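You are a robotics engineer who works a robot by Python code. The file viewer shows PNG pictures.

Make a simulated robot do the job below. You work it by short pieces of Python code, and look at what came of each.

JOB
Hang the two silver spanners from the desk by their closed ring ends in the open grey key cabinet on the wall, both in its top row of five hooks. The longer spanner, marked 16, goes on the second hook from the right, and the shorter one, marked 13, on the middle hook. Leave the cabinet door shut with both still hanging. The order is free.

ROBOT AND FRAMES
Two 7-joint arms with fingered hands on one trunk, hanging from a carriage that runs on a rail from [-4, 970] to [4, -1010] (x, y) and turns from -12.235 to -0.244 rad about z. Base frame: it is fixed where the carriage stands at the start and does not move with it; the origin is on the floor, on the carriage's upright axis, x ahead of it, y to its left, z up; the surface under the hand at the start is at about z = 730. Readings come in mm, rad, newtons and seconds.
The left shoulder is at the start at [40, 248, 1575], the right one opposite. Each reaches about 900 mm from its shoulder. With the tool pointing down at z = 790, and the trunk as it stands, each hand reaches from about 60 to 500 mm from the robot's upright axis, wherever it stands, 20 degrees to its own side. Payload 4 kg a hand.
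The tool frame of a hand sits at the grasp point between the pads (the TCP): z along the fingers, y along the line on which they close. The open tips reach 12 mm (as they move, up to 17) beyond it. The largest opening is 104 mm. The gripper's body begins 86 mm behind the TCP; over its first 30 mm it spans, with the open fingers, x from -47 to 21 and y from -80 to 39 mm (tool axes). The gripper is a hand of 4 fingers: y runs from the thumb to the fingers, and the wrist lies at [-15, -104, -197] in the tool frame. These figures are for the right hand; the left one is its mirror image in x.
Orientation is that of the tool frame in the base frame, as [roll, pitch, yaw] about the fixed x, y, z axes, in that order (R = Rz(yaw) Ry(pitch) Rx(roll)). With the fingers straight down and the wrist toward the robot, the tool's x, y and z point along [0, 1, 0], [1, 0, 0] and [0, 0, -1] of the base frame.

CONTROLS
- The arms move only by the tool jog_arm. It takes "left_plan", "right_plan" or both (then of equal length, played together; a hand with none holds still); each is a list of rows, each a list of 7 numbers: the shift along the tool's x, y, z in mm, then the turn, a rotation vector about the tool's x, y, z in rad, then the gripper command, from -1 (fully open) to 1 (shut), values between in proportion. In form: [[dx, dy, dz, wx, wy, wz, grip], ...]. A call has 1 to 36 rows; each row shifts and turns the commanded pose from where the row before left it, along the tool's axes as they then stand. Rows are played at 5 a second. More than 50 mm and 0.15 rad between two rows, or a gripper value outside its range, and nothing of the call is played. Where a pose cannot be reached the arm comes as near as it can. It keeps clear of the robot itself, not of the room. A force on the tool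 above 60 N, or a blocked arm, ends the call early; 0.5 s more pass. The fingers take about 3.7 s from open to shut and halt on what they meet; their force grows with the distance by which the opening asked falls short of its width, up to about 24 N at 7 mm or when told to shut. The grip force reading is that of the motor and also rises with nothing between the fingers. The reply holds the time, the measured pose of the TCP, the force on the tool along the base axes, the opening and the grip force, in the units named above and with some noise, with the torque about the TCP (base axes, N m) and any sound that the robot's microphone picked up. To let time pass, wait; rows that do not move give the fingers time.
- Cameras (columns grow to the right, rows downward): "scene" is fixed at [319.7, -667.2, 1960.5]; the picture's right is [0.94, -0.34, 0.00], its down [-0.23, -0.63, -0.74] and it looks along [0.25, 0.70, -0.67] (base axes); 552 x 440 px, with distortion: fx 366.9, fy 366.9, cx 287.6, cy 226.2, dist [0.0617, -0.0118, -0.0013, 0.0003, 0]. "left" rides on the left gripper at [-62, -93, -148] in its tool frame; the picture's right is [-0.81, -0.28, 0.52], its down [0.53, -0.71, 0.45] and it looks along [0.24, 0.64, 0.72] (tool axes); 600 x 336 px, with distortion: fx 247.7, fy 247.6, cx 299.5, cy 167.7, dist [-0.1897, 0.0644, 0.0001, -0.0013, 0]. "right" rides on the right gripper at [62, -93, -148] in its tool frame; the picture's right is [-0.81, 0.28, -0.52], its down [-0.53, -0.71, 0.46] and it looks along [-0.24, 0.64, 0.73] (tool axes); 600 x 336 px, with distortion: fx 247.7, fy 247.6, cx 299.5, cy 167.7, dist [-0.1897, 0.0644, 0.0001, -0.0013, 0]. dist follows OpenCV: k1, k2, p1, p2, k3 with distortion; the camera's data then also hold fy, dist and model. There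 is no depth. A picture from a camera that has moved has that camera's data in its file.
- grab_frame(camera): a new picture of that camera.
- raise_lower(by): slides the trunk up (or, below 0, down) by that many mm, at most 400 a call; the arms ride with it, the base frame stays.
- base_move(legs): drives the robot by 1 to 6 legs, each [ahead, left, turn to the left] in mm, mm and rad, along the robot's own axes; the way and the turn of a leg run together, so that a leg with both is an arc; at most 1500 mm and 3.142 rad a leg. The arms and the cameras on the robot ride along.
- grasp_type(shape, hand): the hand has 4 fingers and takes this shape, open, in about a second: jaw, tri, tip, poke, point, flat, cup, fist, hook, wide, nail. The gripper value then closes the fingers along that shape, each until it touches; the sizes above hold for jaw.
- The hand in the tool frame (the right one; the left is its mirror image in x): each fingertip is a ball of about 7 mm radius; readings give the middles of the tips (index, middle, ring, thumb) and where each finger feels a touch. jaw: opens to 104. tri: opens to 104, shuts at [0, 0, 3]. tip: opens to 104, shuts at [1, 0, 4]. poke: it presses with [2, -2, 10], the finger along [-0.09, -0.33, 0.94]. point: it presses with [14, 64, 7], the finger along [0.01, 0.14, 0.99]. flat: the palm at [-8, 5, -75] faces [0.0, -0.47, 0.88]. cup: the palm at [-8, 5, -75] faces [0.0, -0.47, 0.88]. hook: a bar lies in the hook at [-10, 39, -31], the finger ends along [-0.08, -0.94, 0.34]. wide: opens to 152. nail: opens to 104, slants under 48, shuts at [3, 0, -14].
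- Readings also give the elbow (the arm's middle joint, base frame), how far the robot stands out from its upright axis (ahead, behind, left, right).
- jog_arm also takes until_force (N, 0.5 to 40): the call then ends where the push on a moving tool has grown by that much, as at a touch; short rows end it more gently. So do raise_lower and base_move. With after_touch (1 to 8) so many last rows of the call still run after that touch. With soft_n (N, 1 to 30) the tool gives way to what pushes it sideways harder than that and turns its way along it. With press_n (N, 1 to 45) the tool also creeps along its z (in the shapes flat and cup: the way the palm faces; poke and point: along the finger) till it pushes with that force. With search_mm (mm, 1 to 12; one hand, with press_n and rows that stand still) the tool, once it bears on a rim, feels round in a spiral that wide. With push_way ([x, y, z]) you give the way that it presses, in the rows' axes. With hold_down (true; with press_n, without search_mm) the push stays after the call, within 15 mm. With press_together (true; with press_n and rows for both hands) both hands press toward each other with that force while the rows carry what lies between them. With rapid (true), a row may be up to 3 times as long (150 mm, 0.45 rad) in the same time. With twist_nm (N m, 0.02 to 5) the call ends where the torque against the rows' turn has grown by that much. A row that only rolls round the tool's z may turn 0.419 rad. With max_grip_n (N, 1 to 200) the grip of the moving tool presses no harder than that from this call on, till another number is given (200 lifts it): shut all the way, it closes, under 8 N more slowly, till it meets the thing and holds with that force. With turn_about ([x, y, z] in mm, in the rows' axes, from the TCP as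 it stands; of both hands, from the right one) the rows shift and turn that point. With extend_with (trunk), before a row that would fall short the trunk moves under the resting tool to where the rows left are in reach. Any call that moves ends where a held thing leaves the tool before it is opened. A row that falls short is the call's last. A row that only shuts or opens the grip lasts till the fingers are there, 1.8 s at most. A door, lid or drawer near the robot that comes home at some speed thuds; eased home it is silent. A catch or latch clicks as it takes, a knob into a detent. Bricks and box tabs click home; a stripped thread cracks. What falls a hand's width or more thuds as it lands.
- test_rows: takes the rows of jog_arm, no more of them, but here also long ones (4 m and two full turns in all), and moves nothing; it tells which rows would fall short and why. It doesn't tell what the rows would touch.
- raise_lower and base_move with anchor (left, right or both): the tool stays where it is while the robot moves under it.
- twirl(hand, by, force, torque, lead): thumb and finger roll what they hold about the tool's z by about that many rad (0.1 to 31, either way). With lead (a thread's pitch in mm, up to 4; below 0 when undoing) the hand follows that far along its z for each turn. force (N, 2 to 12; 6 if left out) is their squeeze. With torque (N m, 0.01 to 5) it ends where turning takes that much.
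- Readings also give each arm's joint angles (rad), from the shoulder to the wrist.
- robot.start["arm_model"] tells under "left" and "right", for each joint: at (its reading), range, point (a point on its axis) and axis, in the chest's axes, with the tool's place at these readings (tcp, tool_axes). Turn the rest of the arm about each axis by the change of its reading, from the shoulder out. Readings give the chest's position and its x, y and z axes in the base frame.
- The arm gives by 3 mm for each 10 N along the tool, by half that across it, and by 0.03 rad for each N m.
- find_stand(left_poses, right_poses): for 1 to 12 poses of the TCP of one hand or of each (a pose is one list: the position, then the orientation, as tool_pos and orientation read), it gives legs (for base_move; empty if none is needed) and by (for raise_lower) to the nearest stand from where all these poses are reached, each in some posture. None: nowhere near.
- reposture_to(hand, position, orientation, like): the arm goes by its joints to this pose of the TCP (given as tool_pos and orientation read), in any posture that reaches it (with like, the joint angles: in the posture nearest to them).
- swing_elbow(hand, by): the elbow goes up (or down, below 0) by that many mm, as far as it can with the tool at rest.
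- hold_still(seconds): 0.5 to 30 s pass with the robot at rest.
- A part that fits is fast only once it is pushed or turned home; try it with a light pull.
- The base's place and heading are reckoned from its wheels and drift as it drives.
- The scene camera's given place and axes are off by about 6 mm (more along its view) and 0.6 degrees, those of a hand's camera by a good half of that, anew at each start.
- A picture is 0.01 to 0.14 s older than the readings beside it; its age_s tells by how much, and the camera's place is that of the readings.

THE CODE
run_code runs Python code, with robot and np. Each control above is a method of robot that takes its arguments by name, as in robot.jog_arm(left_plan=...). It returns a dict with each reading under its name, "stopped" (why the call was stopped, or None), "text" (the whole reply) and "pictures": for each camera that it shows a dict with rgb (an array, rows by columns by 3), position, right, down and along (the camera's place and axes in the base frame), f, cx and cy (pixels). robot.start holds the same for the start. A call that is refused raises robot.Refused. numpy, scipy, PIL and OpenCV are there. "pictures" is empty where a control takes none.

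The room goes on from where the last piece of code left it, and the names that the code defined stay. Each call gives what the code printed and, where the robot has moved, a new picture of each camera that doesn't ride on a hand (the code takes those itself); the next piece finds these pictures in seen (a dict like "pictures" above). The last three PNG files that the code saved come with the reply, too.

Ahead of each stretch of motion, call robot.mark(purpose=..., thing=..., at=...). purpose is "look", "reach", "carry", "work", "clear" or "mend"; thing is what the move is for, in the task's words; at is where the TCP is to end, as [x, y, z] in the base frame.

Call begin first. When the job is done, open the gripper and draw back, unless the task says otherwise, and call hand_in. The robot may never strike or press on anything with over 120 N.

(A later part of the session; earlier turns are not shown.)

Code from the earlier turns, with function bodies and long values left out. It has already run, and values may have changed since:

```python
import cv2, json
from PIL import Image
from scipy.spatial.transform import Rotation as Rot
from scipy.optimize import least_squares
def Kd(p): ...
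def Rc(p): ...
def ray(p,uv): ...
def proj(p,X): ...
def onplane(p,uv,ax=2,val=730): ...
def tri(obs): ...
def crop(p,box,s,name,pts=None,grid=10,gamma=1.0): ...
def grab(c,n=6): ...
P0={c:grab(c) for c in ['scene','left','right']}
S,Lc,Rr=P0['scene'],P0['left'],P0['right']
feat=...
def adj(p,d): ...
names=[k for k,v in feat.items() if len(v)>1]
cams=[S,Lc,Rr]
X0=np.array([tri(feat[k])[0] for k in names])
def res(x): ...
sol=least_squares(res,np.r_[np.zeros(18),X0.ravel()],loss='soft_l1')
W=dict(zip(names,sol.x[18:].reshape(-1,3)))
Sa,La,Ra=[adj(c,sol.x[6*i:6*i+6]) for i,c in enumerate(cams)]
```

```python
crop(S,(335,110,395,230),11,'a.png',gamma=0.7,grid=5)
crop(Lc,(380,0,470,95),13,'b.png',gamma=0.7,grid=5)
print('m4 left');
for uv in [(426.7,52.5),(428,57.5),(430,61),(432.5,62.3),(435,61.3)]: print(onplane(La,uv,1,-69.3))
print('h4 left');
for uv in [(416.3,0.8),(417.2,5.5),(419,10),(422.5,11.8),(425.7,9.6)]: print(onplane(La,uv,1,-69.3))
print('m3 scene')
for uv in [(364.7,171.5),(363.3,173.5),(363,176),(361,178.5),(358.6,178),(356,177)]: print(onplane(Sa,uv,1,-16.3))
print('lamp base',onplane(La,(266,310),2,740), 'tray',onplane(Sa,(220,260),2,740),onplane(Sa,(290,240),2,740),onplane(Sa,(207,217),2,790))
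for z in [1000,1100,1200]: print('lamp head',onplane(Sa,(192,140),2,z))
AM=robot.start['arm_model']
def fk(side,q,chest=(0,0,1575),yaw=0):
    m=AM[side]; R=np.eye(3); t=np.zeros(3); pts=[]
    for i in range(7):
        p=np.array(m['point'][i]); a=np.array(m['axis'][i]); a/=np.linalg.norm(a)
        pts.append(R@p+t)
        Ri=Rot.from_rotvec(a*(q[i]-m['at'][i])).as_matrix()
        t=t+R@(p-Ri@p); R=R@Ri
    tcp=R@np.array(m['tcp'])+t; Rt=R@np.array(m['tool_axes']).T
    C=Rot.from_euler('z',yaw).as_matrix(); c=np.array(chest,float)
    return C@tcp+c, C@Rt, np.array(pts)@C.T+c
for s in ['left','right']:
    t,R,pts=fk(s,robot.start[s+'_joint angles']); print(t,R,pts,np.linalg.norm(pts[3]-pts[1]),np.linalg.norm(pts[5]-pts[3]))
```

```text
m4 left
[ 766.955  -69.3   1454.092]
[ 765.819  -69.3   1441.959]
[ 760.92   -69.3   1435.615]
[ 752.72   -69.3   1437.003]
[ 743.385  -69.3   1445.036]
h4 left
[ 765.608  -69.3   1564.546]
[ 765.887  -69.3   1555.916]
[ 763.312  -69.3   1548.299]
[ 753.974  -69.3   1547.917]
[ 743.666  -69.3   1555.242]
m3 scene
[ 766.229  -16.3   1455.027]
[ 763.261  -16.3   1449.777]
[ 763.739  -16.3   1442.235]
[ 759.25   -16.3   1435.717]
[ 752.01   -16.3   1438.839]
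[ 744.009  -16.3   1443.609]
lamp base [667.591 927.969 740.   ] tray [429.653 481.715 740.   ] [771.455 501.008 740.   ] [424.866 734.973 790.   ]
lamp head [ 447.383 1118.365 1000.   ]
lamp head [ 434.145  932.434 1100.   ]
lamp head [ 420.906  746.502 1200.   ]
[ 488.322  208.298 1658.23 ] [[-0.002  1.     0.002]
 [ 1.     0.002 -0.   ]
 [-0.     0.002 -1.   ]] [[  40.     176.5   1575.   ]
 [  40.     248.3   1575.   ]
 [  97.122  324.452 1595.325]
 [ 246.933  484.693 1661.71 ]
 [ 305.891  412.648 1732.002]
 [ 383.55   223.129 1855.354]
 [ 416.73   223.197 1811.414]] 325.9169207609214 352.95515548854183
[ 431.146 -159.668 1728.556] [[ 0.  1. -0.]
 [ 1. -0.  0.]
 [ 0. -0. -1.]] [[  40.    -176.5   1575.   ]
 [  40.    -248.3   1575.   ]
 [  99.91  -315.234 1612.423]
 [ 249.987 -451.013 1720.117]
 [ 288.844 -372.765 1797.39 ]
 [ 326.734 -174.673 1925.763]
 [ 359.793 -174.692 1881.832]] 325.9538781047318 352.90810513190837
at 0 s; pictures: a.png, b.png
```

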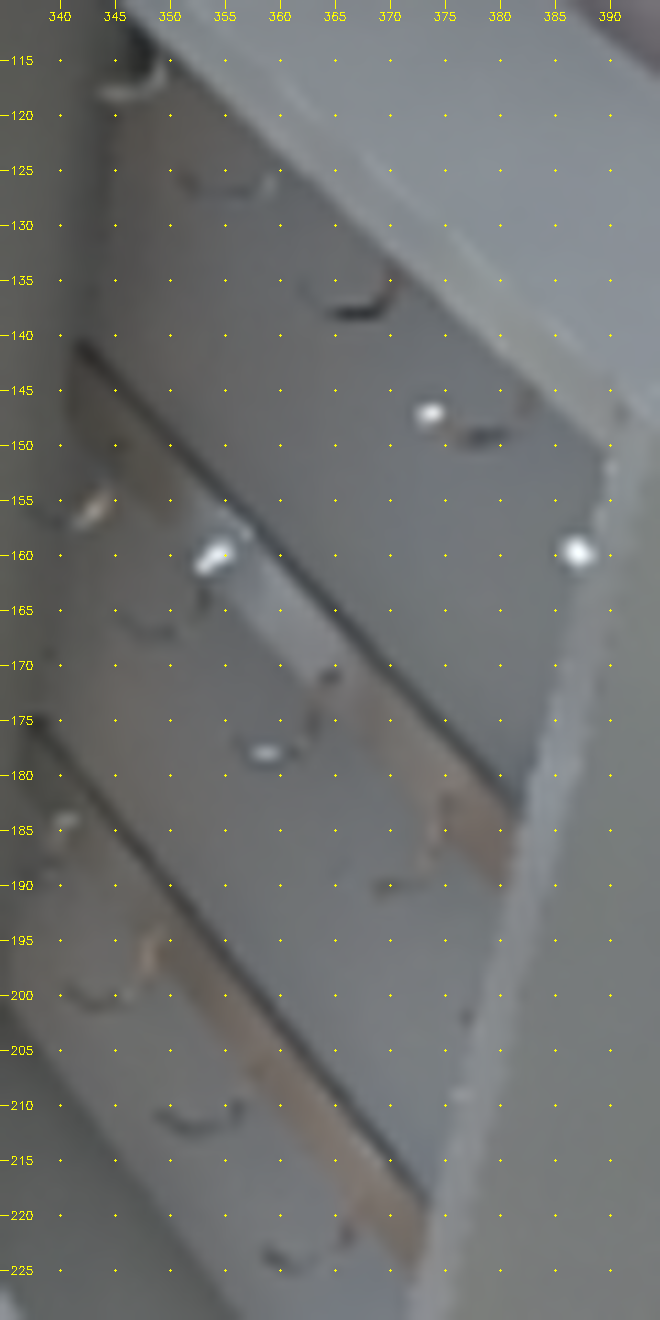

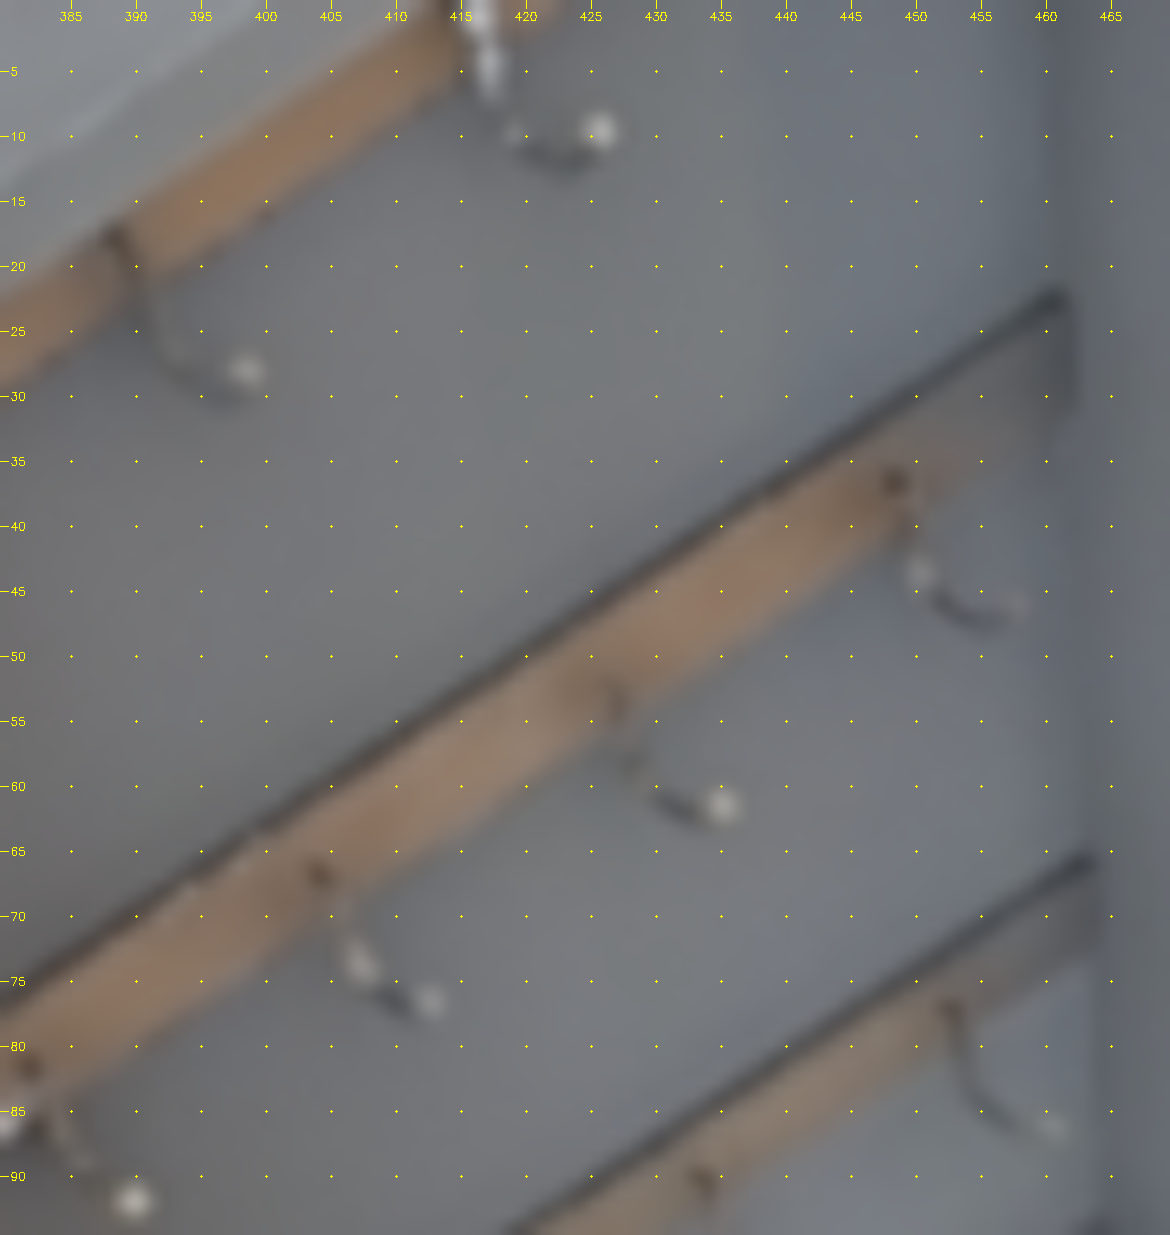

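```python
def RT(x,z):
    z=np.array(z,float);z/=np.linalg.norm(z);x=np.array(x,float);x-=z*(x@z);x/=np.linalg.norm(x)
    return np.array([x,np.cross(z,x),z]).T
def rpy(R): return Rot.from_matrix(R).as_euler('xyz')
def Rz(a): return Rot.from_euler('z',a,degrees=True).as_matrix()
def Ry(a): return Rot.from_euler('y',a,degrees=True).as_matrix()
def Rx(a): return Rot.from_euler('x',a,degrees=True).as_matrix()
def Rhang(tilt,yaw,roll=0): return Rx(roll)@Rz(yaw)@Ry(tilt)@RT([0,0,1],[1,0,0])
def ik(side,p,R,q0,chest,w=0.5):
    m=AM[side]; lo,hi=np.array(m['range']).T
    def f(q):
        t,Rt,_=fk(side,q,chest)
        return np.r_[t-p,200*Rot.from_matrix(Rt@R.T).as_rotvec(),w*(q-q0)]
    s=least_squares(f,np.clip(q0,lo+.03,hi-.03),bounds=(lo+.02,hi-.02))
    return s.x,np.linalg.norm(s.fun[:6])
RB=RT([-232,8,0],[0,0,-1]); RA=RT([31,264,0],[0,0,-1]); R0=RT([0,1,0],[0,0,-1])
from scipy.spatial.transform import Slerp
def simpath(side,wps,q,chest,n=12):
    for (p0,Ra_),(p1,Rb_) in zip(wps[:-1],wps[1:]):
        sl=Slerp([0,1],Rot.from_matrix([Ra_,Rb_])); em=0
        for t in np.linspace(0,1,n+1)[1:]:
            q,e=ik(side,np.array(p0)*(1-t)+np.array(p1)*t,sl(t).as_matrix(),q,chest); em=max(em,e)
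        pts=fk(side,q,chest)[2]
        print(np.round(p1),'q',q.round(2),'err',round(em,1),'elbow',pts[3].round(),'wrist',pts[5].round())
    return q
for cy,cz in [(180,1355)]:
    q=np.array(robot.start['right_joint angles'])
    wps=[((431,-159+cy,1730+cz-1575),R0),((326,-62,830),RB),((326,-62,725),RB),((326,-62,850),RB),((560,-30,1450),Rhang(25,10)),((700,-25,1450),Rhang(25,10)),((745,-20,1425),Rhang(8,10)),((560,-20,1425),Rhang(8,10)),((500,100,1000),RA),((530,175,725),RA),((500,100,1000),RA),((560,-70,1440),Rhang(25,10)),((745,-70,1410),Rhang(8,10))]
    simpath('right',wps,q,(0,cy,cz))
r=robot.find_stand(right_poses=[list(map(float,p))+list(rpy(R)) for p,R in wps[1:]])
print(r['text'])
```

```text
[326 -62 830] q [ 1.45  1.02 -2.55  1.89 -2.84 -0.1  -2.73] err 34.9 elbow [ 219. -336. 1307.] wrist [ 306. -166. 1010.]
[326 -62 725] q [ 1.23  0.76 -2.52  1.51 -2.84 -0.28 -2.64] err 28.6 elbow [ 266. -278. 1249.] wrist [ 337. -167.  922.]
[326 -62 850] q [ 1.48  1.07 -2.55  1.96 -2.84 -0.06 -2.75] err 39.5 elbow [ 207. -345. 1314.] wrist [ 298. -164. 1026.]
[ 560  -30 1450] q [ 2.66  0.69 -2.22  2.15 -2.05  1.53 -0.04] err 33.7 elbow [ 179. -256. 1582.] wrist [ 360.   41. 1520.]
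[ 700  -25 1450] q [ 2.42  0.49 -2.24  1.66 -2.11  1.31 -0.16] err 0.0 elbow [ 250. -199. 1567.] wrist [ 500.   46. 1520.]
[ 745  -20 1425] q [ 2.28  0.43 -2.3   1.61 -2.47  1.28  0.24] err 0.0 elbow [ 285. -183. 1537.] wrist [ 533.   49. 1438.]
[ 560  -20 1425] q [ 2.55  0.65 -2.29  2.28 -2.4   1.63  0.36] err 0.0 elbow [ 208. -247. 1570.] wrist [ 348.   49. 1438.]
[ 500  100 1000] q [ 2.04  0.17 -2.55  1.98 -2.26  0.86 -0.87] err 0.0 elbow [ 339. -107. 1480.] wrist [ 395.   97. 1197.]
[530 175 725] q [ 1.17 -0.13 -2.55  0.97 -2.44  0.74 -0.96] err 0.0 elbow [ 325.   -9. 1208.] wrist [425. 172. 922.]
[ 500  100 1000] q [ 1.97  0.27 -2.46  1.98 -2.28  0.95 -0.97] err 0.0 elbow [ 342. -136. 1457.] wrist [ 395.   97. 1197.]
[ 560  -70 1440] q [ 2.57  0.87 -2.17  2.2  -2.17  1.57 -0.13] err 0.0 elbow [ 177. -300. 1539.] wrist [ 360.    1. 1510.]
[ 745  -70 1410] q [ 2.2   0.6  -2.23  1.66 -2.61  1.27  0.18] err 0.0 elbow [ 278. -232. 1506.] wrist [ 533.   -1. 1423.]
legs: [[-0.6, 150.0, 0.0], [0.0, 0.0, 0.262]]
by: -300.0
at 0 s; pictures: scene
```

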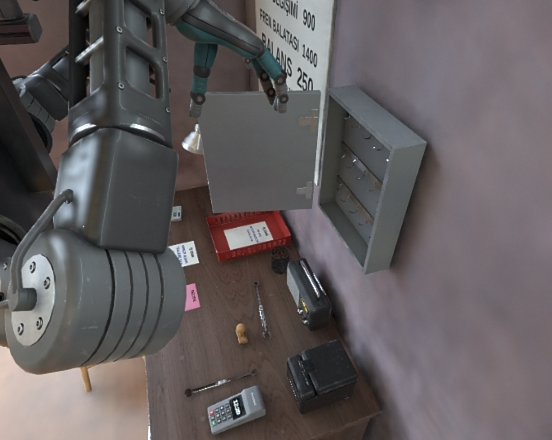

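```python
ST=dict(robot.start)
def pose(side,r=None):
    r=r or ST
    return np.array(r[side+'_tool_pos'],float),Rot.from_euler('xyz',r[side+'_orientation']).as_matrix()
def rows_of(poses,grips):
    rows=[]
    for (p0,Ra_),(p1,Rb_),g in zip(poses[:-1],poses[1:],grips):
        rows.append([*(Ra_.T@(np.array(p1,float)-p0)),*Rot.from_matrix(Ra_.T@Rb_).as_rotvec(),g])
    return [[float(x) for x in r] for r in rows]
def tst(side,wps,off=(0,0,0),g=-1):
    ps=[pose(side)]+[(np.array(p,float)-off,R) for p,R in wps]
    r=robot.test_rows(**{side+'_plan':rows_of(ps,[g]*len(wps))}); return r['text']
for cy,cz in [(180,1355),(100,1355),(180,1275)]:
    off=np.array([0,cy,cz-1575])
    print(cy,cz,'B',tst('right',[((326,-62,830),RB),((326,-62,725),RB),((326,-62,850),RB),((560,-30,1450),Rhang(25,10)),((700,-25,1450),Rhang(25,10)),((745,-20,1425),Rhang(8,10))],off))
    print(cy,cz,'A',tst('right',[((500,100,1000),RA),((530,175,725),RA),((500,100,1000),RA),((560,-70,1440),Rhang(25,10)),((745,-70,1410),Rhang(8,10))],off))
rng=np.random.default_rng(0)
def allik(side,p,R,chest,n=40):
    lo,hi=np.array(AM[side]['range']).T; out=[]
    for i in range(n):
        q,e=ik(side,np.array(p,float),R,rng.uniform(lo,hi),chest,w=0.05)
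        if e<1: out.append(np.r_[q,fk(side,q,chest)[2][3]])
    out=np.array(out)
    return out[np.argsort(out[:,-1])] if len(out) else out
print(allik('right',(326,-62,725),RB,(0,180,1355)).round(2))
```

```text
180 1355 B right hand would fall short: row 1, 2, 3, 4, 5, 6 (row 1: joint 4, 7 at its end (1 is at the shoulder); short by 296.0 mm and 0.646 rad; another posture of the arm reaches the last pose; with extend_with the robot looks for a place from which the rows are in reach)
right fingertips at the last pose, as now bent (base frame): [[759.0, -257.0, 1650.0], [757.0, -258.0, 1633.0], [751.0, -259.0, 1617.0], [737.0, -142.0, 1644.0]]
180 1355 A every row is in reach
right fingertips at the last pose, as now bent (base frame): [[759.0, -307.0, 1635.0], [757.0, -308.0, 1618.0], [751.0, -309.0, 1602.0], [737.0, -192.0, 1629.0]]
100 1355 B right hand would fall short: row 1, 2, 3, 4, 5, 6 (row 1: joint 3, 7 at its end (1 is at the shoulder); short by 97.0 mm and 0.227 rad; another posture of the arm reaches the last pose; with extend_with the robot looks for a place from which the rows are in reach)
right fingertips at the last pose, as now bent (base frame): [[759.0, -177.0, 1650.0], [757.0, -178.0, 1633.0], [751.0, -179.0, 1617.0], [736.0, -62.0, 1644.0]]
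100 1355 A every row is in reach
right fingertips at the last pose, as now bent (base frame): [[759.0, -227.0, 1635.0], [758.0, -228.0, 1618.0], [751.0, -229.0, 1602.0], [737.0, -112.0, 1629.0]]
180 1275 B right hand would fall short: row 1, 2, 3, 4 (row 1: joint 4, 7 at its end (1 is at the shoulder); short by 266.0 mm and 0.663 rad; another posture of the arm reaches the last pose; with extend_with the robot looks for a place from which the rows are in reach)
right fingertips at the last pose, as now bent (base frame): [[759.0, -257.0, 1730.0], [757.0, -258.0, 1713.0], [751.0, -259.0, 1697.0], [737.0, -142.0, 1724.0]]
180 1275 A every row is in reach
right fingertips at the last pose, as now bent (base frame): [[759.0, -307.0, 1715.0], [758.0, -308.0, 1698.0], [751.0, -309.0, 1682.0], [737.0, -192.0, 1709.0]]
[[  -0.2     0.14    0.13    1.51   -2.33    1.44    1.35    6.69 -116.23 1034.32]
 [  -0.06   -0.26    0.55    1.51   -2.77    1.66    1.03   46.95   -1.94 1035.95]
 [  -0.2     0.35   -0.09    1.51    1.02   -1.28   -1.67    8.56 -178.37 1049.81]
 [  -0.2     0.4    -0.13    1.51    1.05   -1.25   -1.65   10.83 -189.96 1054.02]
 [  -0.19    0.46   -0.2     1.51   -2.03    1.2     1.52   15.34 -206.49 1060.82]
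 [  -0.17    0.53   -0.28    1.51    1.17   -1.14   -1.59   21.86 -224.41 1069.44]
 [  -0.15    0.57   -0.33    1.51   -1.93    1.1     1.57   26.69 -234.72 1075.05]
 [  -0.15    0.58   -0.34    1.51   -1.92    1.09    1.57   28.01 -237.31 1076.55]
 [  -0.14    0.6    -0.38    1.51   -1.89    1.07    1.58   31.37 -243.49 1080.26]
 [  -0.09    0.68   -0.49    1.51    1.32   -0.99   -1.53   43.4  -261.88 1092.78]
 [   0.42    0.96   -1.32    1.51   -1.35    0.58    1.62  132.57 -317.76 1166.74]
 [   0.96    0.92   -2.07    1.51   -0.69    0.33    1.27  208.84 -310.9  1217.59]
 [   1.24   -0.29    2.55    1.51    2.03    1.2    -0.05  331.28    6.66 1229.39]
 [   1.24   -0.29    2.55    1.51    2.03    1.2    -0.05  331.28    6.66 1229.39]
 [   1.24   -0.29    2.55    1.51    2.03    1.2    -0.05  331.28    6.66 1229.39]
 [   1.15    0.83   -2.37    1.51   -0.1     0.27    0.81  245.18 -293.2  1238.53]
 [   1.23    0.76   -2.52    1.51   -2.84   -0.28   -2.64  265.28 -278.71 1249.06]
 [   1.23    0.76   -2.52    1.51   -2.84   -0.28   -2.64  265.28 -278.71 1249.06]
 [   1.24    0.75   -2.55    1.51    0.36    0.28    0.45  268.5  -276.01 1250.64]
 [   1.24    0.75   -2.55    1.51   -2.78   -0.28   -2.69  268.59 -275.94 1250.71]
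 [   1.24    0.75   -2.55    1.51   -2.78   -0.28   -2.69  268.59 -275.94 1250.71]]
at 0 s; pictures: scene
```

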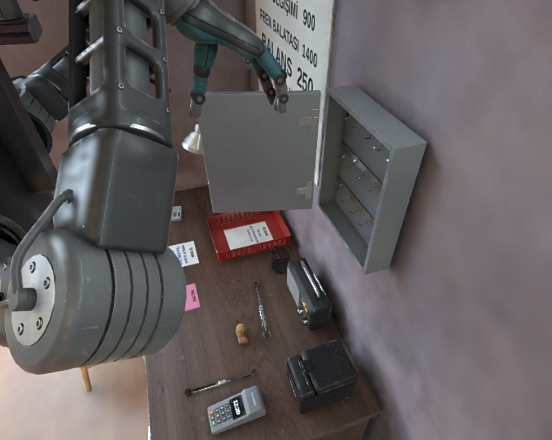

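```python
for cy,cz in [(180,1355),(150,1300),(100,1355)]:
    off=np.array([0,cy,cz-1575])
    print(cy,cz,'B',tst('right',[((380,-30,1000),R0),((326,-62,830),RB),((326,-62,725),RB),((326,-62,850),RB),((560,-30,1450),Rhang(25,10)),((700,-25,1450),Rhang(25,10)),((745,-20,1425),Rhang(8,10)),((560,-20,1425),Rhang(8,10)),((500,100,1000),RA),((530,175,725),RA)],off))
chest=(0,160,1335)
q0=np.array(robot.start['right_joint angles'])
qB,e=ik('right',np.array([326,-62,830.]),RB,np.array([-0.05,0.7,-0.5,1.8,-1.8,1.0,1.6]),chest); print(qB,e)
for t in np.linspace(0,1,11):
    p,R,pts=fk('right',q0*(1-t)+qB*t,chest); print(p.round(),R[:,2].round(2),pts[3].round(),pts[5].round())
wps=[((326,-62,830),RB),((326,-62,725),RB),((326,-62,850),RB),((560,-30,1450),Rhang(25,10)),((700,-25,1450),Rhang(25,10)),((745,-20,1425),Rhang(8,10)),((560,-20,1425),Rhang(8,10)),((500,100,1000),RA),((530,175,725),RA),((500,100,1000),RA),((560,-70,1440),Rhang(25,10)),((745,-70,1410),Rhang(8,10))]
simpath('right',wps,qB,chest)
```

```text
180 1355 B right hand would fall short: row 1, 2, 3, 4, 5, 6, 7, 8, 9 (row 1: joint 4 at its end (1 is at the shoulder); short by 211.0 mm and 0.0 rad; another posture of the arm reaches the last pose; with extend_with the robot looks for a place from which the rows are in reach)
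right fingertips at the last pose, as now bent (base frame): [[588.0, -6.0, 942.0], [587.0, -23.0, 941.0], [585.0, -40.0, 945.0], [471.0, 2.0, 943.0]]
150 1300 B right hand would fall short: row 1, 2, 3, 4, 5, 6 (row 1: joint 4 at its end (1 is at the shoulder); short by 161.0 mm and 0.0 rad; another posture of the arm reaches the last pose; with extend_with the robot looks for a place from which the rows are in reach)
right fingertips at the last pose, as now bent (base frame): [[588.0, 24.0, 997.0], [587.0, 7.0, 996.0], [585.0, -10.0, 1000.0], [471.0, 32.0, 998.0]]
100 1355 B right hand would fall short: row 2, 4, 5, 6, 7, 8, 9, 10 (row 2: joint 3, 7 at its end (1 is at the shoulder); short by 11.0 mm and 0.087 rad; another posture of the arm reaches the last pose; with extend_with the robot looks for a place from which the rows are in reach)
right fingertips at the last pose, as now bent (base frame): [[588.0, 74.0, 942.0], [587.0, 57.0, 941.0], [585.0, 40.0, 945.0], [471.0, 82.0, 943.0]]
[-0.147  0.868 -0.412  1.933 -1.836  1.081  1.946] 0.0009067648864705007
[ 431.    0. 1489.] [-0.  0. -1.] [ 250. -291. 1480.] [ 327.  -15. 1686.]
[ 469.   26. 1435.] [-0.08  0.33 -0.94] [ 274. -294. 1430.] [ 380.  -26. 1633.]
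[ 502.   44. 1379.] [-0.07  0.62 -0.78] [ 286. -298. 1377.] [ 424.  -39. 1572.]
[ 530.   52. 1320.] [ 0.05  0.8  -0.6 ] [ 286. -302. 1322.] [ 458.  -53. 1504.]
[ 550.   49. 1254.] [ 0.25  0.86 -0.45] [ 274. -305. 1270.] [ 479.  -67. 1432.]
[ 557.   36. 1180.] [ 0.46  0.79 -0.4 ] [ 252. -309. 1222.] [ 487.  -83. 1356.]
[ 546.   17. 1101.] [ 0.63  0.62 -0.47] [ 219. -313. 1181.] [ 481.  -99. 1281.]
[ 516.   -6. 1021.] [ 0.67  0.41 -0.62] [ 179. -317. 1149.] [ 463. -115. 1208.]
[467. -28. 945.] [ 0.56  0.2  -0.8 ] [ 134. -320. 1126.] [ 432. -132. 1140.]
[402. -47. 881.] [ 0.32  0.05 -0.95] [  85. -324. 1115.] [ 390. -150. 1079.]
[326. -62. 830.] [-0.  0. -1.] [  36. -328. 1114.] [ 337. -167. 1027.]
[326 -62 725] q [-0.09  0.7  -0.51  1.6  -1.86  0.99  1.71] err 0.0 elbow [  43. -286. 1076.] wrist [ 337. -167.  922.]
[326 -62 850] q [-0.15  0.9  -0.39  1.99 -1.82  1.1   1.99] err 0.0 elbow [  36. -335. 1122.] wrist [ 337. -167. 1047.]
[ 560  -30 1450] q [ 0.9  -0.38 -0.2   2.1  -0.94 -1.8   1.33] err 188.6 elbow [ 293.   38. 1173.] wrist [ 360.   41. 1520.]
[ 700  -25 1450] q [ 1.07 -0.34 -0.06  1.61 -0.83 -1.54  1.55] err 0.0 elbow [ 323.   22. 1215.] wrist [ 500.   46. 1520.]
[ 745  -20 1425] q [ 0.92 -0.3  -0.09  1.57 -0.86 -1.18  1.87] err 0.0 elbow [ 304.    9. 1171.] wrist [ 533.   49. 1438.]
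[ 560  -20 1425] q [ 0.6  -0.35 -0.3   2.24 -0.94 -1.47  1.61] err 0.0 elbow [ 235.   32. 1103.] wrist [ 348.   49. 1438.]
[ 500  100 1000] q [ 0.25  0.04 -0.56  1.98 -0.23 -1.66  0.62] err 0.0 elbow [ 146.  -86. 1027.] wrist [ 394.   97. 1197.]
[530 175 725] q [ 0.31 -0.12 -0.68  1.01 -0.46 -0.91  1.03] err 0.0 elbow [ 159.  -30. 1037.] wrist [424. 172. 922.]
[ 500  100 1000] q [ 0.25  0.05 -0.56  1.98 -0.23 -1.66  0.62] err 0.0 elbow [ 146.  -87. 1027.] wrist [ 394.   97. 1197.]
[ 560  -70 1440] q [ 0.89 -0.23 -0.16  2.16 -0.79 -1.85  1.34] err 0.0 elbow [ 304.   -9. 1161.] wrist [ 360.    1. 1510.]
[ 745  -70 1410] q [ 0.88 -0.17 -0.08  1.63 -0.73 -1.17  1.85] err 0.0 elbow [ 305.  -31. 1154.] wrist [ 533.   -1. 1423.]
at 0 s; pictures: scene
```

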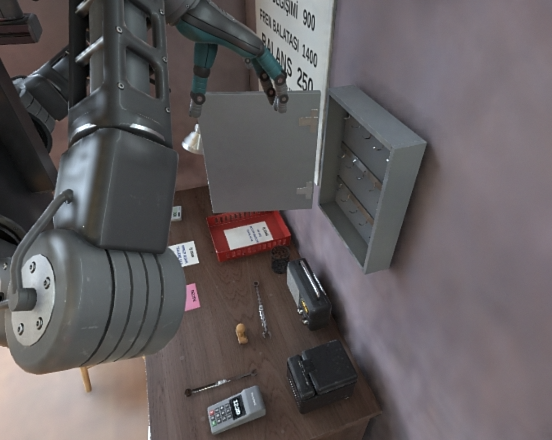

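```python
def thin(o):
    k=[]
    for r in o:
        if all(np.abs(r[:7]-s[:7]).max()>0.3 for s in k): k.append(r)
    return np.array(k).round(2)
for chest in [(0,160,1335),(0,100,1450)]:
    print(chest)
    print('hang');print(thin(allik('right',(700,-25,1450),Rhang(25,10),chest,60)))
    print('A');print(thin(allik('right',(530,175,745),RA,chest,30)))
    print('B');print(thin(allik('right',(326,-62,745),RB,chest,30)))
```

```text
(0, 160, 1335)
hang
[[   1.08   -0.23   -0.15    1.61    2.42    1.62   -1.52  332.43  -10.25 1214.02]
 [   1.08   -0.22   -0.16    1.61   -0.71   -1.62    1.63  333.37  -13.72 1214.1 ]
 [   1.2     0.12   -0.48    1.61   -0.32   -1.79    1.92  351.31 -113.31 1241.71]
 [   1.21    0.14   -0.5     1.61    2.84    1.79   -1.2   351.72 -118.73 1244.73]
 [   1.56    0.49   -1.05    1.61    0.28   -1.8     2.4   339.2  -217.05 1347.12]
 [   1.57    0.5    -1.07    1.61   -2.84    1.79   -0.73  338.31 -218.72 1350.66]
 [   2.16    0.55   -1.84    1.61    0.84   -1.53    2.81  286.34 -234.03 1490.96]
 [   2.18    0.55   -1.87    1.61   -2.28    1.52   -0.32  284.18 -232.71 1495.52]
 [   2.42    0.44   -2.19    1.61   -2.07    1.34   -0.19  253.66 -205.3  1551.58]
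 [   2.65    0.22   -2.55    1.61   -1.81    1.08   -0.08  214.16 -143.42 1604.95]]
A
[[   0.27   -0.13   -0.64    1.1     2.68    0.96   -2.18  149.24  -28.69 1033.74]
 [   0.31   -0.09   -0.72    1.1    -0.41   -0.98    1.02  158.64  -40.39 1035.21]
 [   0.15   -0.38   -0.23    1.1    -0.74   -0.81    0.69  114.02   39.09 1044.25]
 [   0.47    0.05   -1.04    1.1    -0.19   -1.04    1.24  200.53  -77.63 1051.52]
 [   0.91    0.12   -1.8     1.1    -2.84    1.02   -1.42  293.71  -95.99 1130.51]
 [   1.03    0.08   -2.      1.1     0.42   -0.98    1.85  312.18  -85.36 1155.69]
 [   1.3    -0.15   -2.55    1.1     0.77   -0.79    2.2   339.3   -22.3  1224.06]
 [   1.3    -0.15   -2.55    1.1    -2.37    0.79   -0.95  339.28  -22.14 1224.1 ]]
B
[[  -0.12   -0.28    0.47    1.67   -2.75    1.72    1.13   29.29  -12.59 1018.15]
 [  -0.24    0.31   -0.05    1.67    0.94   -1.38   -1.58   -4.77 -184.56 1026.82]
 [  -0.14    0.68   -0.42    1.67   -1.91    1.06    1.74   30.62 -282.08 1073.07]
 [  -0.06    0.79   -0.58    1.67    1.33   -0.94   -1.36   51.54 -307.53 1094.07]
 [   0.65    1.04   -1.58    1.67    1.78   -0.49   -1.35  156.37 -351.69 1182.26]
 [   0.81    1.03   -1.78    1.67   -1.25    0.42    1.74  176.53 -350.24 1197.2 ]
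 [   1.18    0.93   -2.27    1.67   -0.69    0.24    1.38  229.85 -333.33 1234.19]
 [   1.35    0.8    -2.55    1.67    0.15    0.2     0.67  267.07 -308.92 1257.49]]
(0, 100, 1450)
hang
[[   0.78   -0.38   -0.21    1.65   -0.93   -1.43    1.74  271.65  -21.66 1258.83]
 [   0.78   -0.38   -0.2     1.65    2.22    1.43   -1.4   271.68  -21.66 1258.87]
 [   0.97    0.07   -0.6     1.65   -0.46   -1.72    2.09  322.53 -152.5  1287.51]
 [   1.06    0.18   -0.74    1.65    2.84    1.78   -0.92  333.36 -187.37 1313.41]
 [   1.19    0.29   -0.91    1.65   -0.12   -1.81    2.37  341.52 -219.45 1348.66]
 [   1.54    0.45   -1.35    1.65   -2.84    1.78   -0.43  345.1  -262.97 1446.48]
 [   1.83    0.46   -1.7     1.65    0.58   -1.67    2.94  334.92 -266.43 1522.89]
 [   2.29    0.27   -2.28    1.65   -2.13    1.36    0.1   293.09 -211.28 1645.51]
 [   2.38    0.18   -2.4     1.65    1.1    -1.26   -2.98  279.64 -187.43 1667.45]]
A
[]
B
[[  -0.11   -0.02    0.07    1.22    0.68   -1.23   -1.88   35.71 -145.61 1124.09]
 [  -0.01   -0.32    0.53    1.22   -2.84    1.38    0.99   63.16  -60.35 1137.  ]
 [   0.17    0.58   -0.94    1.22   -1.7     0.7     1.61  106.87 -303.94 1171.52]
 [   0.18    0.58   -0.96    1.23    1.46   -0.7    -1.53  108.84 -305.3  1172.77]
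 [   0.34    0.65   -1.25    1.22   -1.48    0.56    1.61  141.67 -320.36 1192.5 ]
 [   0.41    0.66   -1.38    1.23    1.75   -0.51   -1.54  156.02 -323.86 1201.07]
 [   0.62    0.66   -1.73    1.22   -1.04    0.36    1.47  196.17 -324.49 1224.58]
 [   0.92    0.55   -2.27    1.22    0.08    0.24    0.71  258.16 -298.39 1259.94]
 [   0.96    0.52   -2.35    1.22   -2.84   -0.24   -2.6   267.12 -291.17 1264.94]
 [   1.05   -0.36    2.55    1.22    2.13    1.03    0.07  295.47  -50.59 1272.71]
 [   1.05    0.43   -2.55    1.22   -2.34   -0.3    -2.95  288.69 -268.2  1276.72]]
at 0 s; pictures: none, as the robot has not moved
```

```python
chest=np.array([0,160,1335.]); off=chest-[0,0,1575]
qB,e=ik('right',np.array([326,-62,830.]),RB,np.array([0.7,1.1,-1.5,1.9,-1.3,0.5,1.8]),chest); print(qB,e)
qH,e=ik('right',np.array([600,-35,1460.]),Rhang(25,10),np.array([2.18,0.55,-1.87,1.61,-2.28,1.52,-0.32]),chest); print(qH,e)
def jpath(side,qa,qb,chest,n=8): return [fk(side,qa*(1-t)+qb*t,chest)[:2] for t in np.linspace(0,1,n+1)[1:]]
w1=jpath('right',q0,qB,chest); w2=jpath('right',qB,qH,chest)
for p,R in w1+w2: print(p.round(),R[:,2].round(2),R[:,0].round(2))
print(tst('right',w1+[((326,-62,745),RB),((326,-62,830),RB)],off))
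print(tst('right',w1+[((326,-62,745),RB),((326,-62,830),RB)]+w2+[((700,-25,1450),Rhang(25,10)),((735,-20,1425),Rhang(8,10)),((560,-20,1425),Rhang(8,10))],off))
```

```text
[ 0.744  1.199 -1.543  1.933 -1.481  0.582  2.005] 0.0014280732081596375
[ 2.297  0.718 -1.827  1.963 -2.214  1.701 -0.252] 0.0005744214799513407
[ 482.   23. 1420.] [-0.07  0.4  -0.91] [0.41 0.85 0.34]
[ 524.   34. 1346.] [ 0.02  0.7  -0.72] [0.79 0.43 0.44]
[ 553.   31. 1263.] [ 0.24  0.81 -0.53] [ 0.96 -0.11  0.26]
[ 561.   16. 1170.] [ 0.49  0.74 -0.46] [ 0.8  -0.59 -0.08]
[ 542.   -8. 1071.] [ 0.66  0.52 -0.54] [ 0.33 -0.85 -0.41]
[493. -32. 975.] [ 0.63  0.25 -0.73] [-0.29 -0.8  -0.52]
[418. -51. 892.] [ 0.38  0.05 -0.92] [-0.81 -0.46 -0.36]
[326. -62. 830.] [-0.  0. -1.] [-1.    0.03  0.  ]
[394. -55. 871.] [ 0.29 -0.03 -0.96] [-0.89 -0.37 -0.26]
[460. -48. 926.] [ 0.54  0.01 -0.84] [-0.59 -0.71 -0.39]
[520. -42. 994.] [ 0.72  0.1  -0.69] [-0.19 -0.92 -0.33]
[ 569.  -36. 1074.] [ 0.81  0.21 -0.55] [ 0.19 -0.98 -0.1 ]
[ 603.  -32. 1164.] [ 0.83  0.3  -0.47] [ 0.45 -0.86  0.24]
[ 621.  -30. 1260.] [ 0.84  0.33 -0.44] [ 0.54 -0.61  0.58]
[ 620.  -31. 1359.] [ 0.85  0.28 -0.44] [ 0.51 -0.27  0.82]
[ 600.  -35. 1460.] [ 0.89  0.16 -0.42] [0.42 0.07 0.91]
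every row is in reach
right fingertips at the last pose, as now bent (base frame): [[321.0, -164.0, 1067.0], [338.0, -164.0, 1066.0], [355.0, -164.0, 1070.0], [323.0, -281.0, 1068.0]]
every row is in reach
right fingertips at the last pose, as now bent (base frame): [[574.0, -237.0, 1670.0], [573.0, -238.0, 1653.0], [566.0, -239.0, 1637.0], [552.0, -122.0, 1664.0]]
at 0 s; pictures: scene
```

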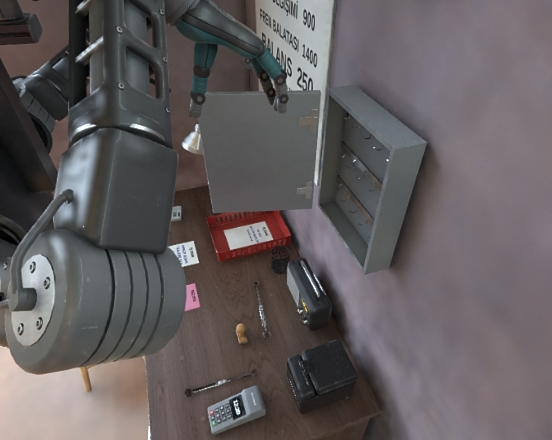

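```python
def upd(r,show=True,side='right'):
    global ST
    ST={**ST,**{k:v for k,v in r.items() if k!='pictures'}}
    if show:
        print('stopped',r['stopped'],'| pos',r[side+'_tool_pos'],'rpy',r[side+'_orientation'],'F',r[side+'_contact_force'],'T',r[side+'_ft_torque'],'w',r[side+'_width'],'gf',r[side+'_grasp_force'])
        print('  q',r[side+'_joint angles'],'elbow',r[side+'_elbow'],'chest',r['chest position'],'tips',r[side+'_fingertips'])
        for k in r:
            if k not in robot.start: print('  ',k,r[k])
    return r
robot.mark(purpose='reach',thing='shorter spanner marked 13',at=[326,-62,745])
r=upd(robot.base_move(legs=[[0,160,0]]))
print(r['left_tool_pos'],r['robot x, y, heading'])
P1={c:grab(c) for c in ['scene','left','right']}
def save(p,name,s=2,gamma=0.8): crop(p,(0,0,p['rgb'].shape[1],p['rgb'].shape[0]),s,name,grid=50,gamma=gamma)
save(P1['left'],'a.png'); save(P1['right'],'b.png')
```

```text
stopped None | pos [430.0, -1.0, 1730.2] rpy [3.14, 0.0, 1.566] F [0.2, -0.2, -0.3] T [-0.05, -0.01, 0.01] w 103.6 gf 0.1
  q [2.131, 0.757, -1.175, 1.84, -1.543, 1.913, -2.068] elbow [246.7, -293.4, 1720.2] chest [0.4, 161.7, 1574.6] tips [[6.4, 58.4, 2.9], [-11.2, 59.8, 4.4], [-28.6, 58.9, 0.2], [0.3, -59.0, 2.2]]
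[488.8, 366.3, 1658.7] [1.6, 161.3, -0.005]
at 2 s; pictures: scene, a.png, b.png
```

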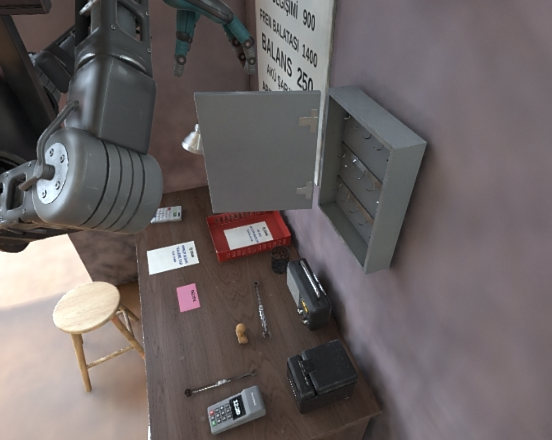

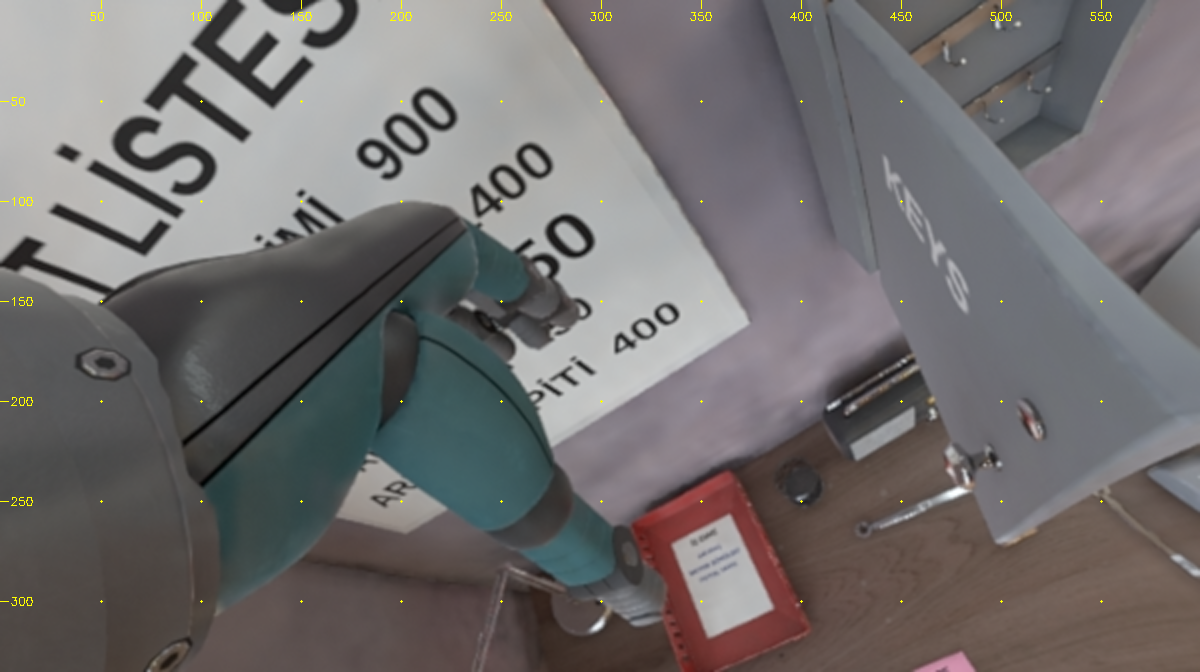

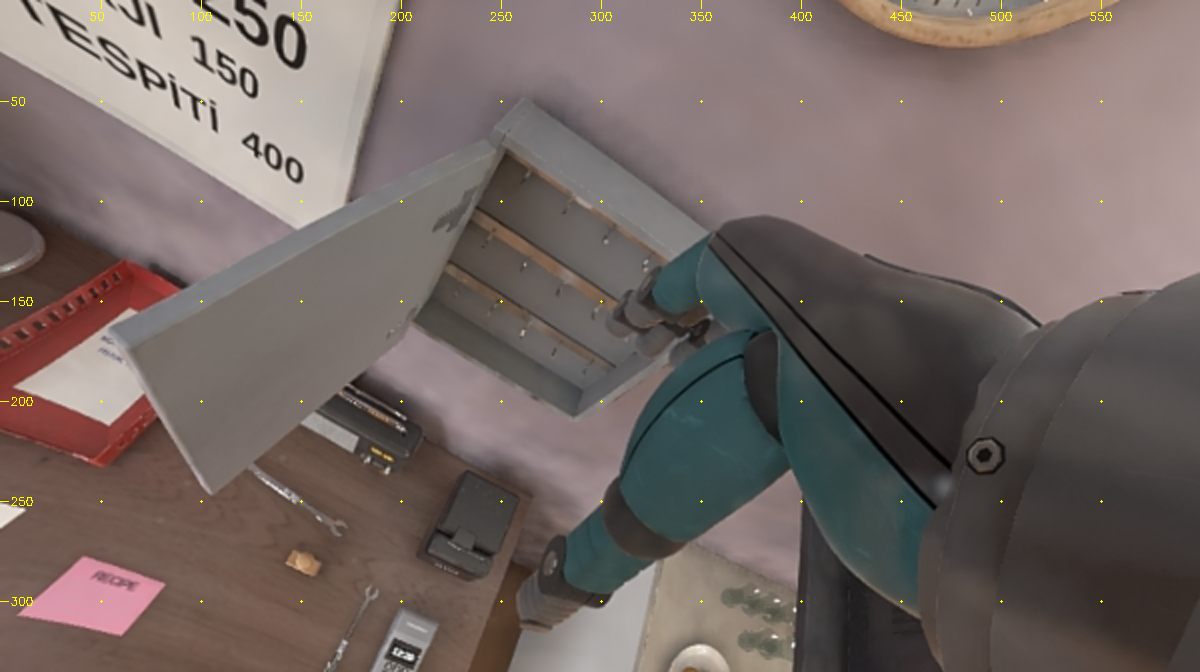

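```python
r=upd(robot.raise_lower(by=-240))
print(r['left_tool_pos'])
r=upd(robot.grasp_type(shape='nail',hand='right'))
P2={c:grab(c) for c in ['scene','left','right']}
save(P2['left'],'a.png'); save(P2['right'],'b.png')
```

```text
stopped None | pos [429.9, -0.2, 1490.6] rpy [3.14, -0.002, 1.566] F [0.1, -0.4, -0.3] T [0.04, -0.06, 0.0] w 103.6 gf 0.0
  q [2.136, 0.756, -1.176, 1.833, -1.541, 1.911, -2.07] elbow [246.3, -288.0, 1481.8] chest [0.0, 160.9, 1334.5] tips [[6.4, 58.4, 2.9], [-11.2, 59.8, 4.4], [-28.6, 58.9, 0.2], [0.3, -59.0, 2.2]]
[488.8, 366.9, 1418.7]
stopped None | pos [430.4, 0.2, 1489.9] rpy [3.14, 0.0, 1.566] F [0.0, 0.1, 0.3] T [0.0, 0.01, -0.01] w 97.6 gf 0.0
  q [2.135, 0.757, -1.178, 1.838, -1.541, 1.911, -2.068] elbow [246.3, -288.0, 1481.8] chest [-0.6, 161.3, 1335.8] tips [[0.7, 57.9, 2.0], [-9.1, -4.1, -45.8], [-25.2, -6.7, -50.2], [0.3, -59.0, 2.2]]
at 7 s; pictures: scene, a.png, b.png
```

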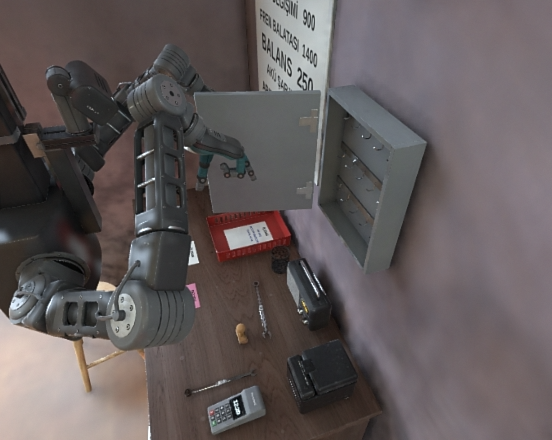

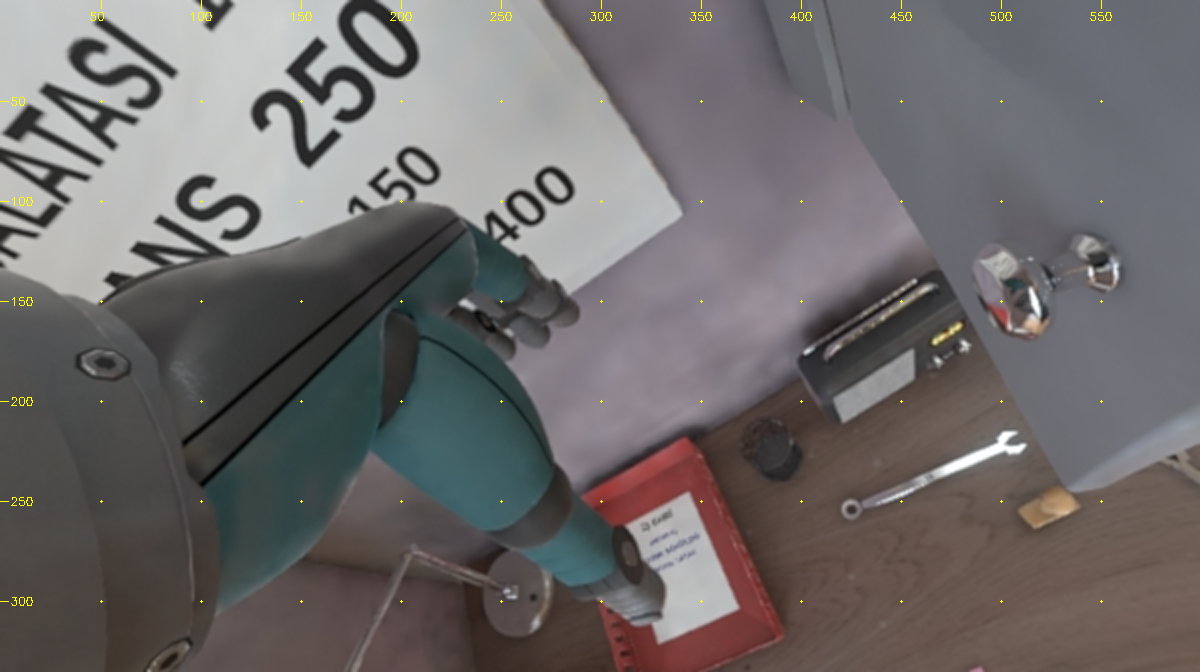

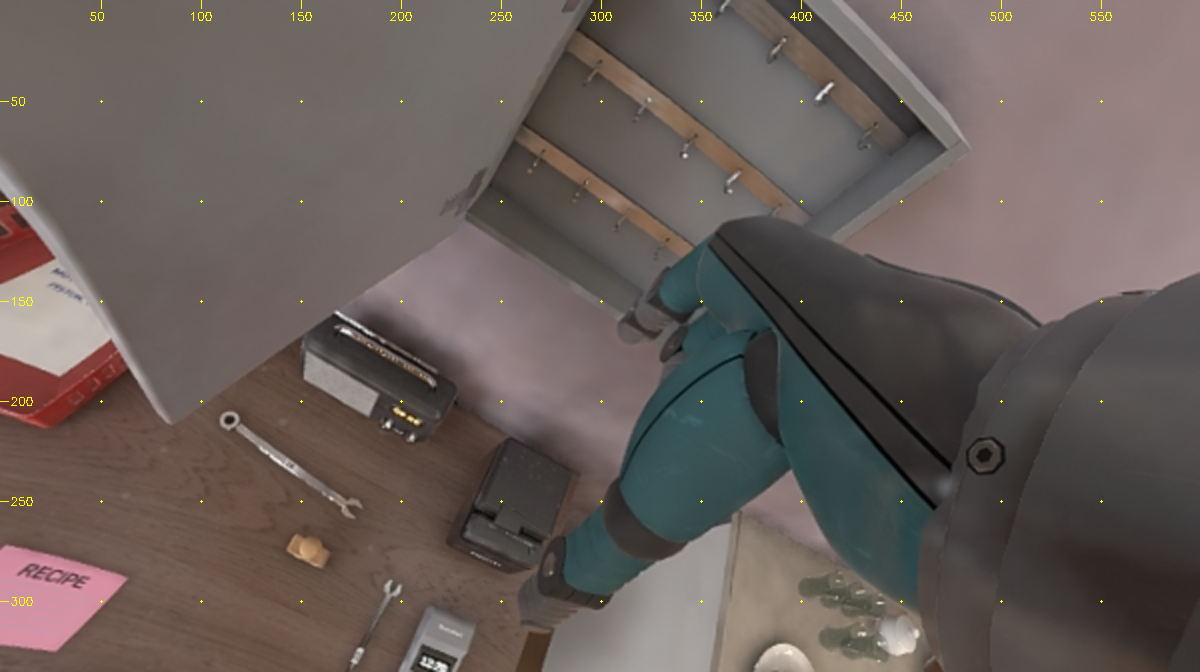

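```python
from scipy.interpolate import CubicSpline, PchipInterpolator
from scipy.spatial.transform import RotationSpline
def smooth(side,wps,vmax=45,wmax=0.13,ramp=3,start=None):
    ps=[start or pose(side)]+[(np.array(p,float),R) for p,R in wps]
    d=[max(np.linalg.norm(b[0]-a[0])/vmax,Rot.from_matrix(a[1].T@b[1]).magnitude()/wmax,1e-3) for a,b in zip(ps[:-1],ps[1:])]
    s=np.r_[0,np.cumsum(d)]
    Pf=PchipInterpolator(s,np.array([p for p,_ in ps])); Rs=Rot.from_matrix([R for _,R in ps])
    rv=PchipInterpolator(s,(Rs*Rs[0].inv()).as_rotvec()); Rf=lambda u:Rot.from_rotvec(rv(u))*Rs[0]
    u=np.linspace(0,s[-1],800); pp=Pf(u); rr=Rf(u)
    ds=np.maximum(np.linalg.norm(np.diff(pp,axis=0),axis=1)/vmax,(rr[:-1].inv()*rr[1:]).magnitude()/wmax)+1e-9
    L=np.r_[0,np.cumsum(ds)]
    n=1
    while True:
        v=np.minimum(1,np.minimum(np.arange(1,n+1),np.arange(n,0,-1))/ramp)
        if v.sum()>=L[-1]: break
        n+=1
    uu=np.interp(np.cumsum(v)/v.sum()*L[-1],L,u)
    return [ps[0]]+[(Pf(x),Rf(x).as_matrix()) for x in uu]
def plan(side,wps,g,**k):
    ps=smooth(side,wps,**k); n=len(ps)-1
    gs=[g]*n if np.isscalar(g) else list(np.interp(np.linspace(0,1,n),np.linspace(0,1,len(g)),g))
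    return rows_of(ps,gs),ps
def test(side,rows): return robot.test_rows(**{side+'_plan':rows})['text']
def jog(side,rows,**k): return upd(robot.jog_arm(**{side+'_plan':rows},**k),side=side)
for name,wps in {
 'a':[((510,-20,1300),Rz(0)@R0),((500,-40,1080),Rz(25)@R0),((410,-58,900),Rz(65)@R0),((326,-62,820),RB)],
 'b':[((520,-20,1300),Ry(-15)@Rz(20)@R0),((520,-40,1080),Ry(-25)@Rz(45)@R0),((420,-58,900),Ry(-15)@Rz(72)@R0),((326,-62,820),RB)],
 'c':[((490,-10,1300),Rz(22)@R0),((470,-30,1080),Rz(47)@R0),((390,-52,900),Rz(73)@R0),((326,-62,820),RB)],
 }.items():
    rows,ps=plan('right',wps,[-1,0.4]); print(name,len(rows),test('right',rows))
    print('   ',tst('right',ps[2::2]+[((326,-62,745),RB),((326,-62,830),RB)]+w2+[((700,-25,1450),Rhang(25,10))]))
```

```text
a 21 right hand would fall short: row 16, 17, 18, 19, 21 (row 16: joint 3, 7 at its end (1 is at the shoulder); short by 11.0 mm and 0.052 rad; another posture of the arm reaches the last pose; with extend_with the robot looks for a place from which the rows are in reach)
right fingertips at the last pose, as now bent (base frame): [[327.0, -5.0, 818.0], [334.0, -67.0, 867.0], [350.0, -71.0, 875.0], [323.0, -123.0, 818.0]]
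    right hand would fall short: row 8, 9, 10, 11, 12, 13, 14, 15, 16, 17, 18, 19, 20, 21 (row 8: joint 3, 7 at its end (1 is at the shoulder); short by 11.0 mm and 0.052 rad; another posture of the arm reaches the last pose; with extend_with the robot looks for a place from which the rows are in reach)
right fingertips at the last pose, as now bent (base frame): [[711.0, -83.0, 1449.0], [653.0, -30.0, 1462.0], [639.0, -30.0, 1450.0], [691.0, 33.0, 1449.0]]
b 20 right hand would fall short: row 17, 18, 19, 20 (row 17: joint 3, 7 at its end (1 is at the shoulder); short by 11.0 mm and 0.035 rad; another posture of the arm reaches the last pose; with extend_with the robot looks for a place from which the rows are in reach)
right fingertips at the last pose, as now bent (base frame): [[327.0, -5.0, 818.0], [334.0, -67.0, 867.0], [350.0, -70.0, 875.0], [323.0, -123.0, 818.0]]
    right hand would fall short: row 9, 10, 11, 12, 13, 14, 15, 16, 17, 18, 19, 20, 21 (row 9: joint 3, 7 at its end (1 is at the shoulder); short by 58.0 mm and 0.175 rad; another posture of the arm reaches the last pose; with extend_with the robot looks for a place from which the rows are in reach)
right fingertips at the last pose, as now bent (base frame): [[711.0, -83.0, 1449.0], [653.0, -30.0, 1461.0], [639.0, -30.0, 1450.0], [691.0, 33.0, 1449.0]]
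c 19 right hand would fall short: row 12, 13, 14, 15, 16, 17 (row 12: joint 3, 7 at its end (1 is at the shoulder); short by 13.0 mm and 0.035 rad; another posture of the arm reaches the last pose; with extend_with the robot looks for a place from which the rows are in reach)
right fingertips at the last pose, as now bent (base frame): [[327.0, -5.0, 818.0], [334.0, -67.0, 867.0], [350.0, -70.0, 875.0], [323.0, -123.0, 818.0]]
    right hand would fall short: row 6, 7, 8, 9, 10, 11, 12, 13, 14, 15, 16, 17, 18, 19 (row 6: joint 3, 7 at its end (1 is at the shoulder); short by 13.0 mm and 0.035 rad; another posture of the arm reaches the last pose; with extend_with the robot looks for a place from which the rows are in reach)
right fingertips at the last pose, as now bent (base frame): [[711.0, -83.0, 1449.0], [653.0, -30.0, 1461.0], [639.0, -30.0, 1450.0], [691.0, 33.0, 1449.0]]
at 9 s; pictures: scene
```

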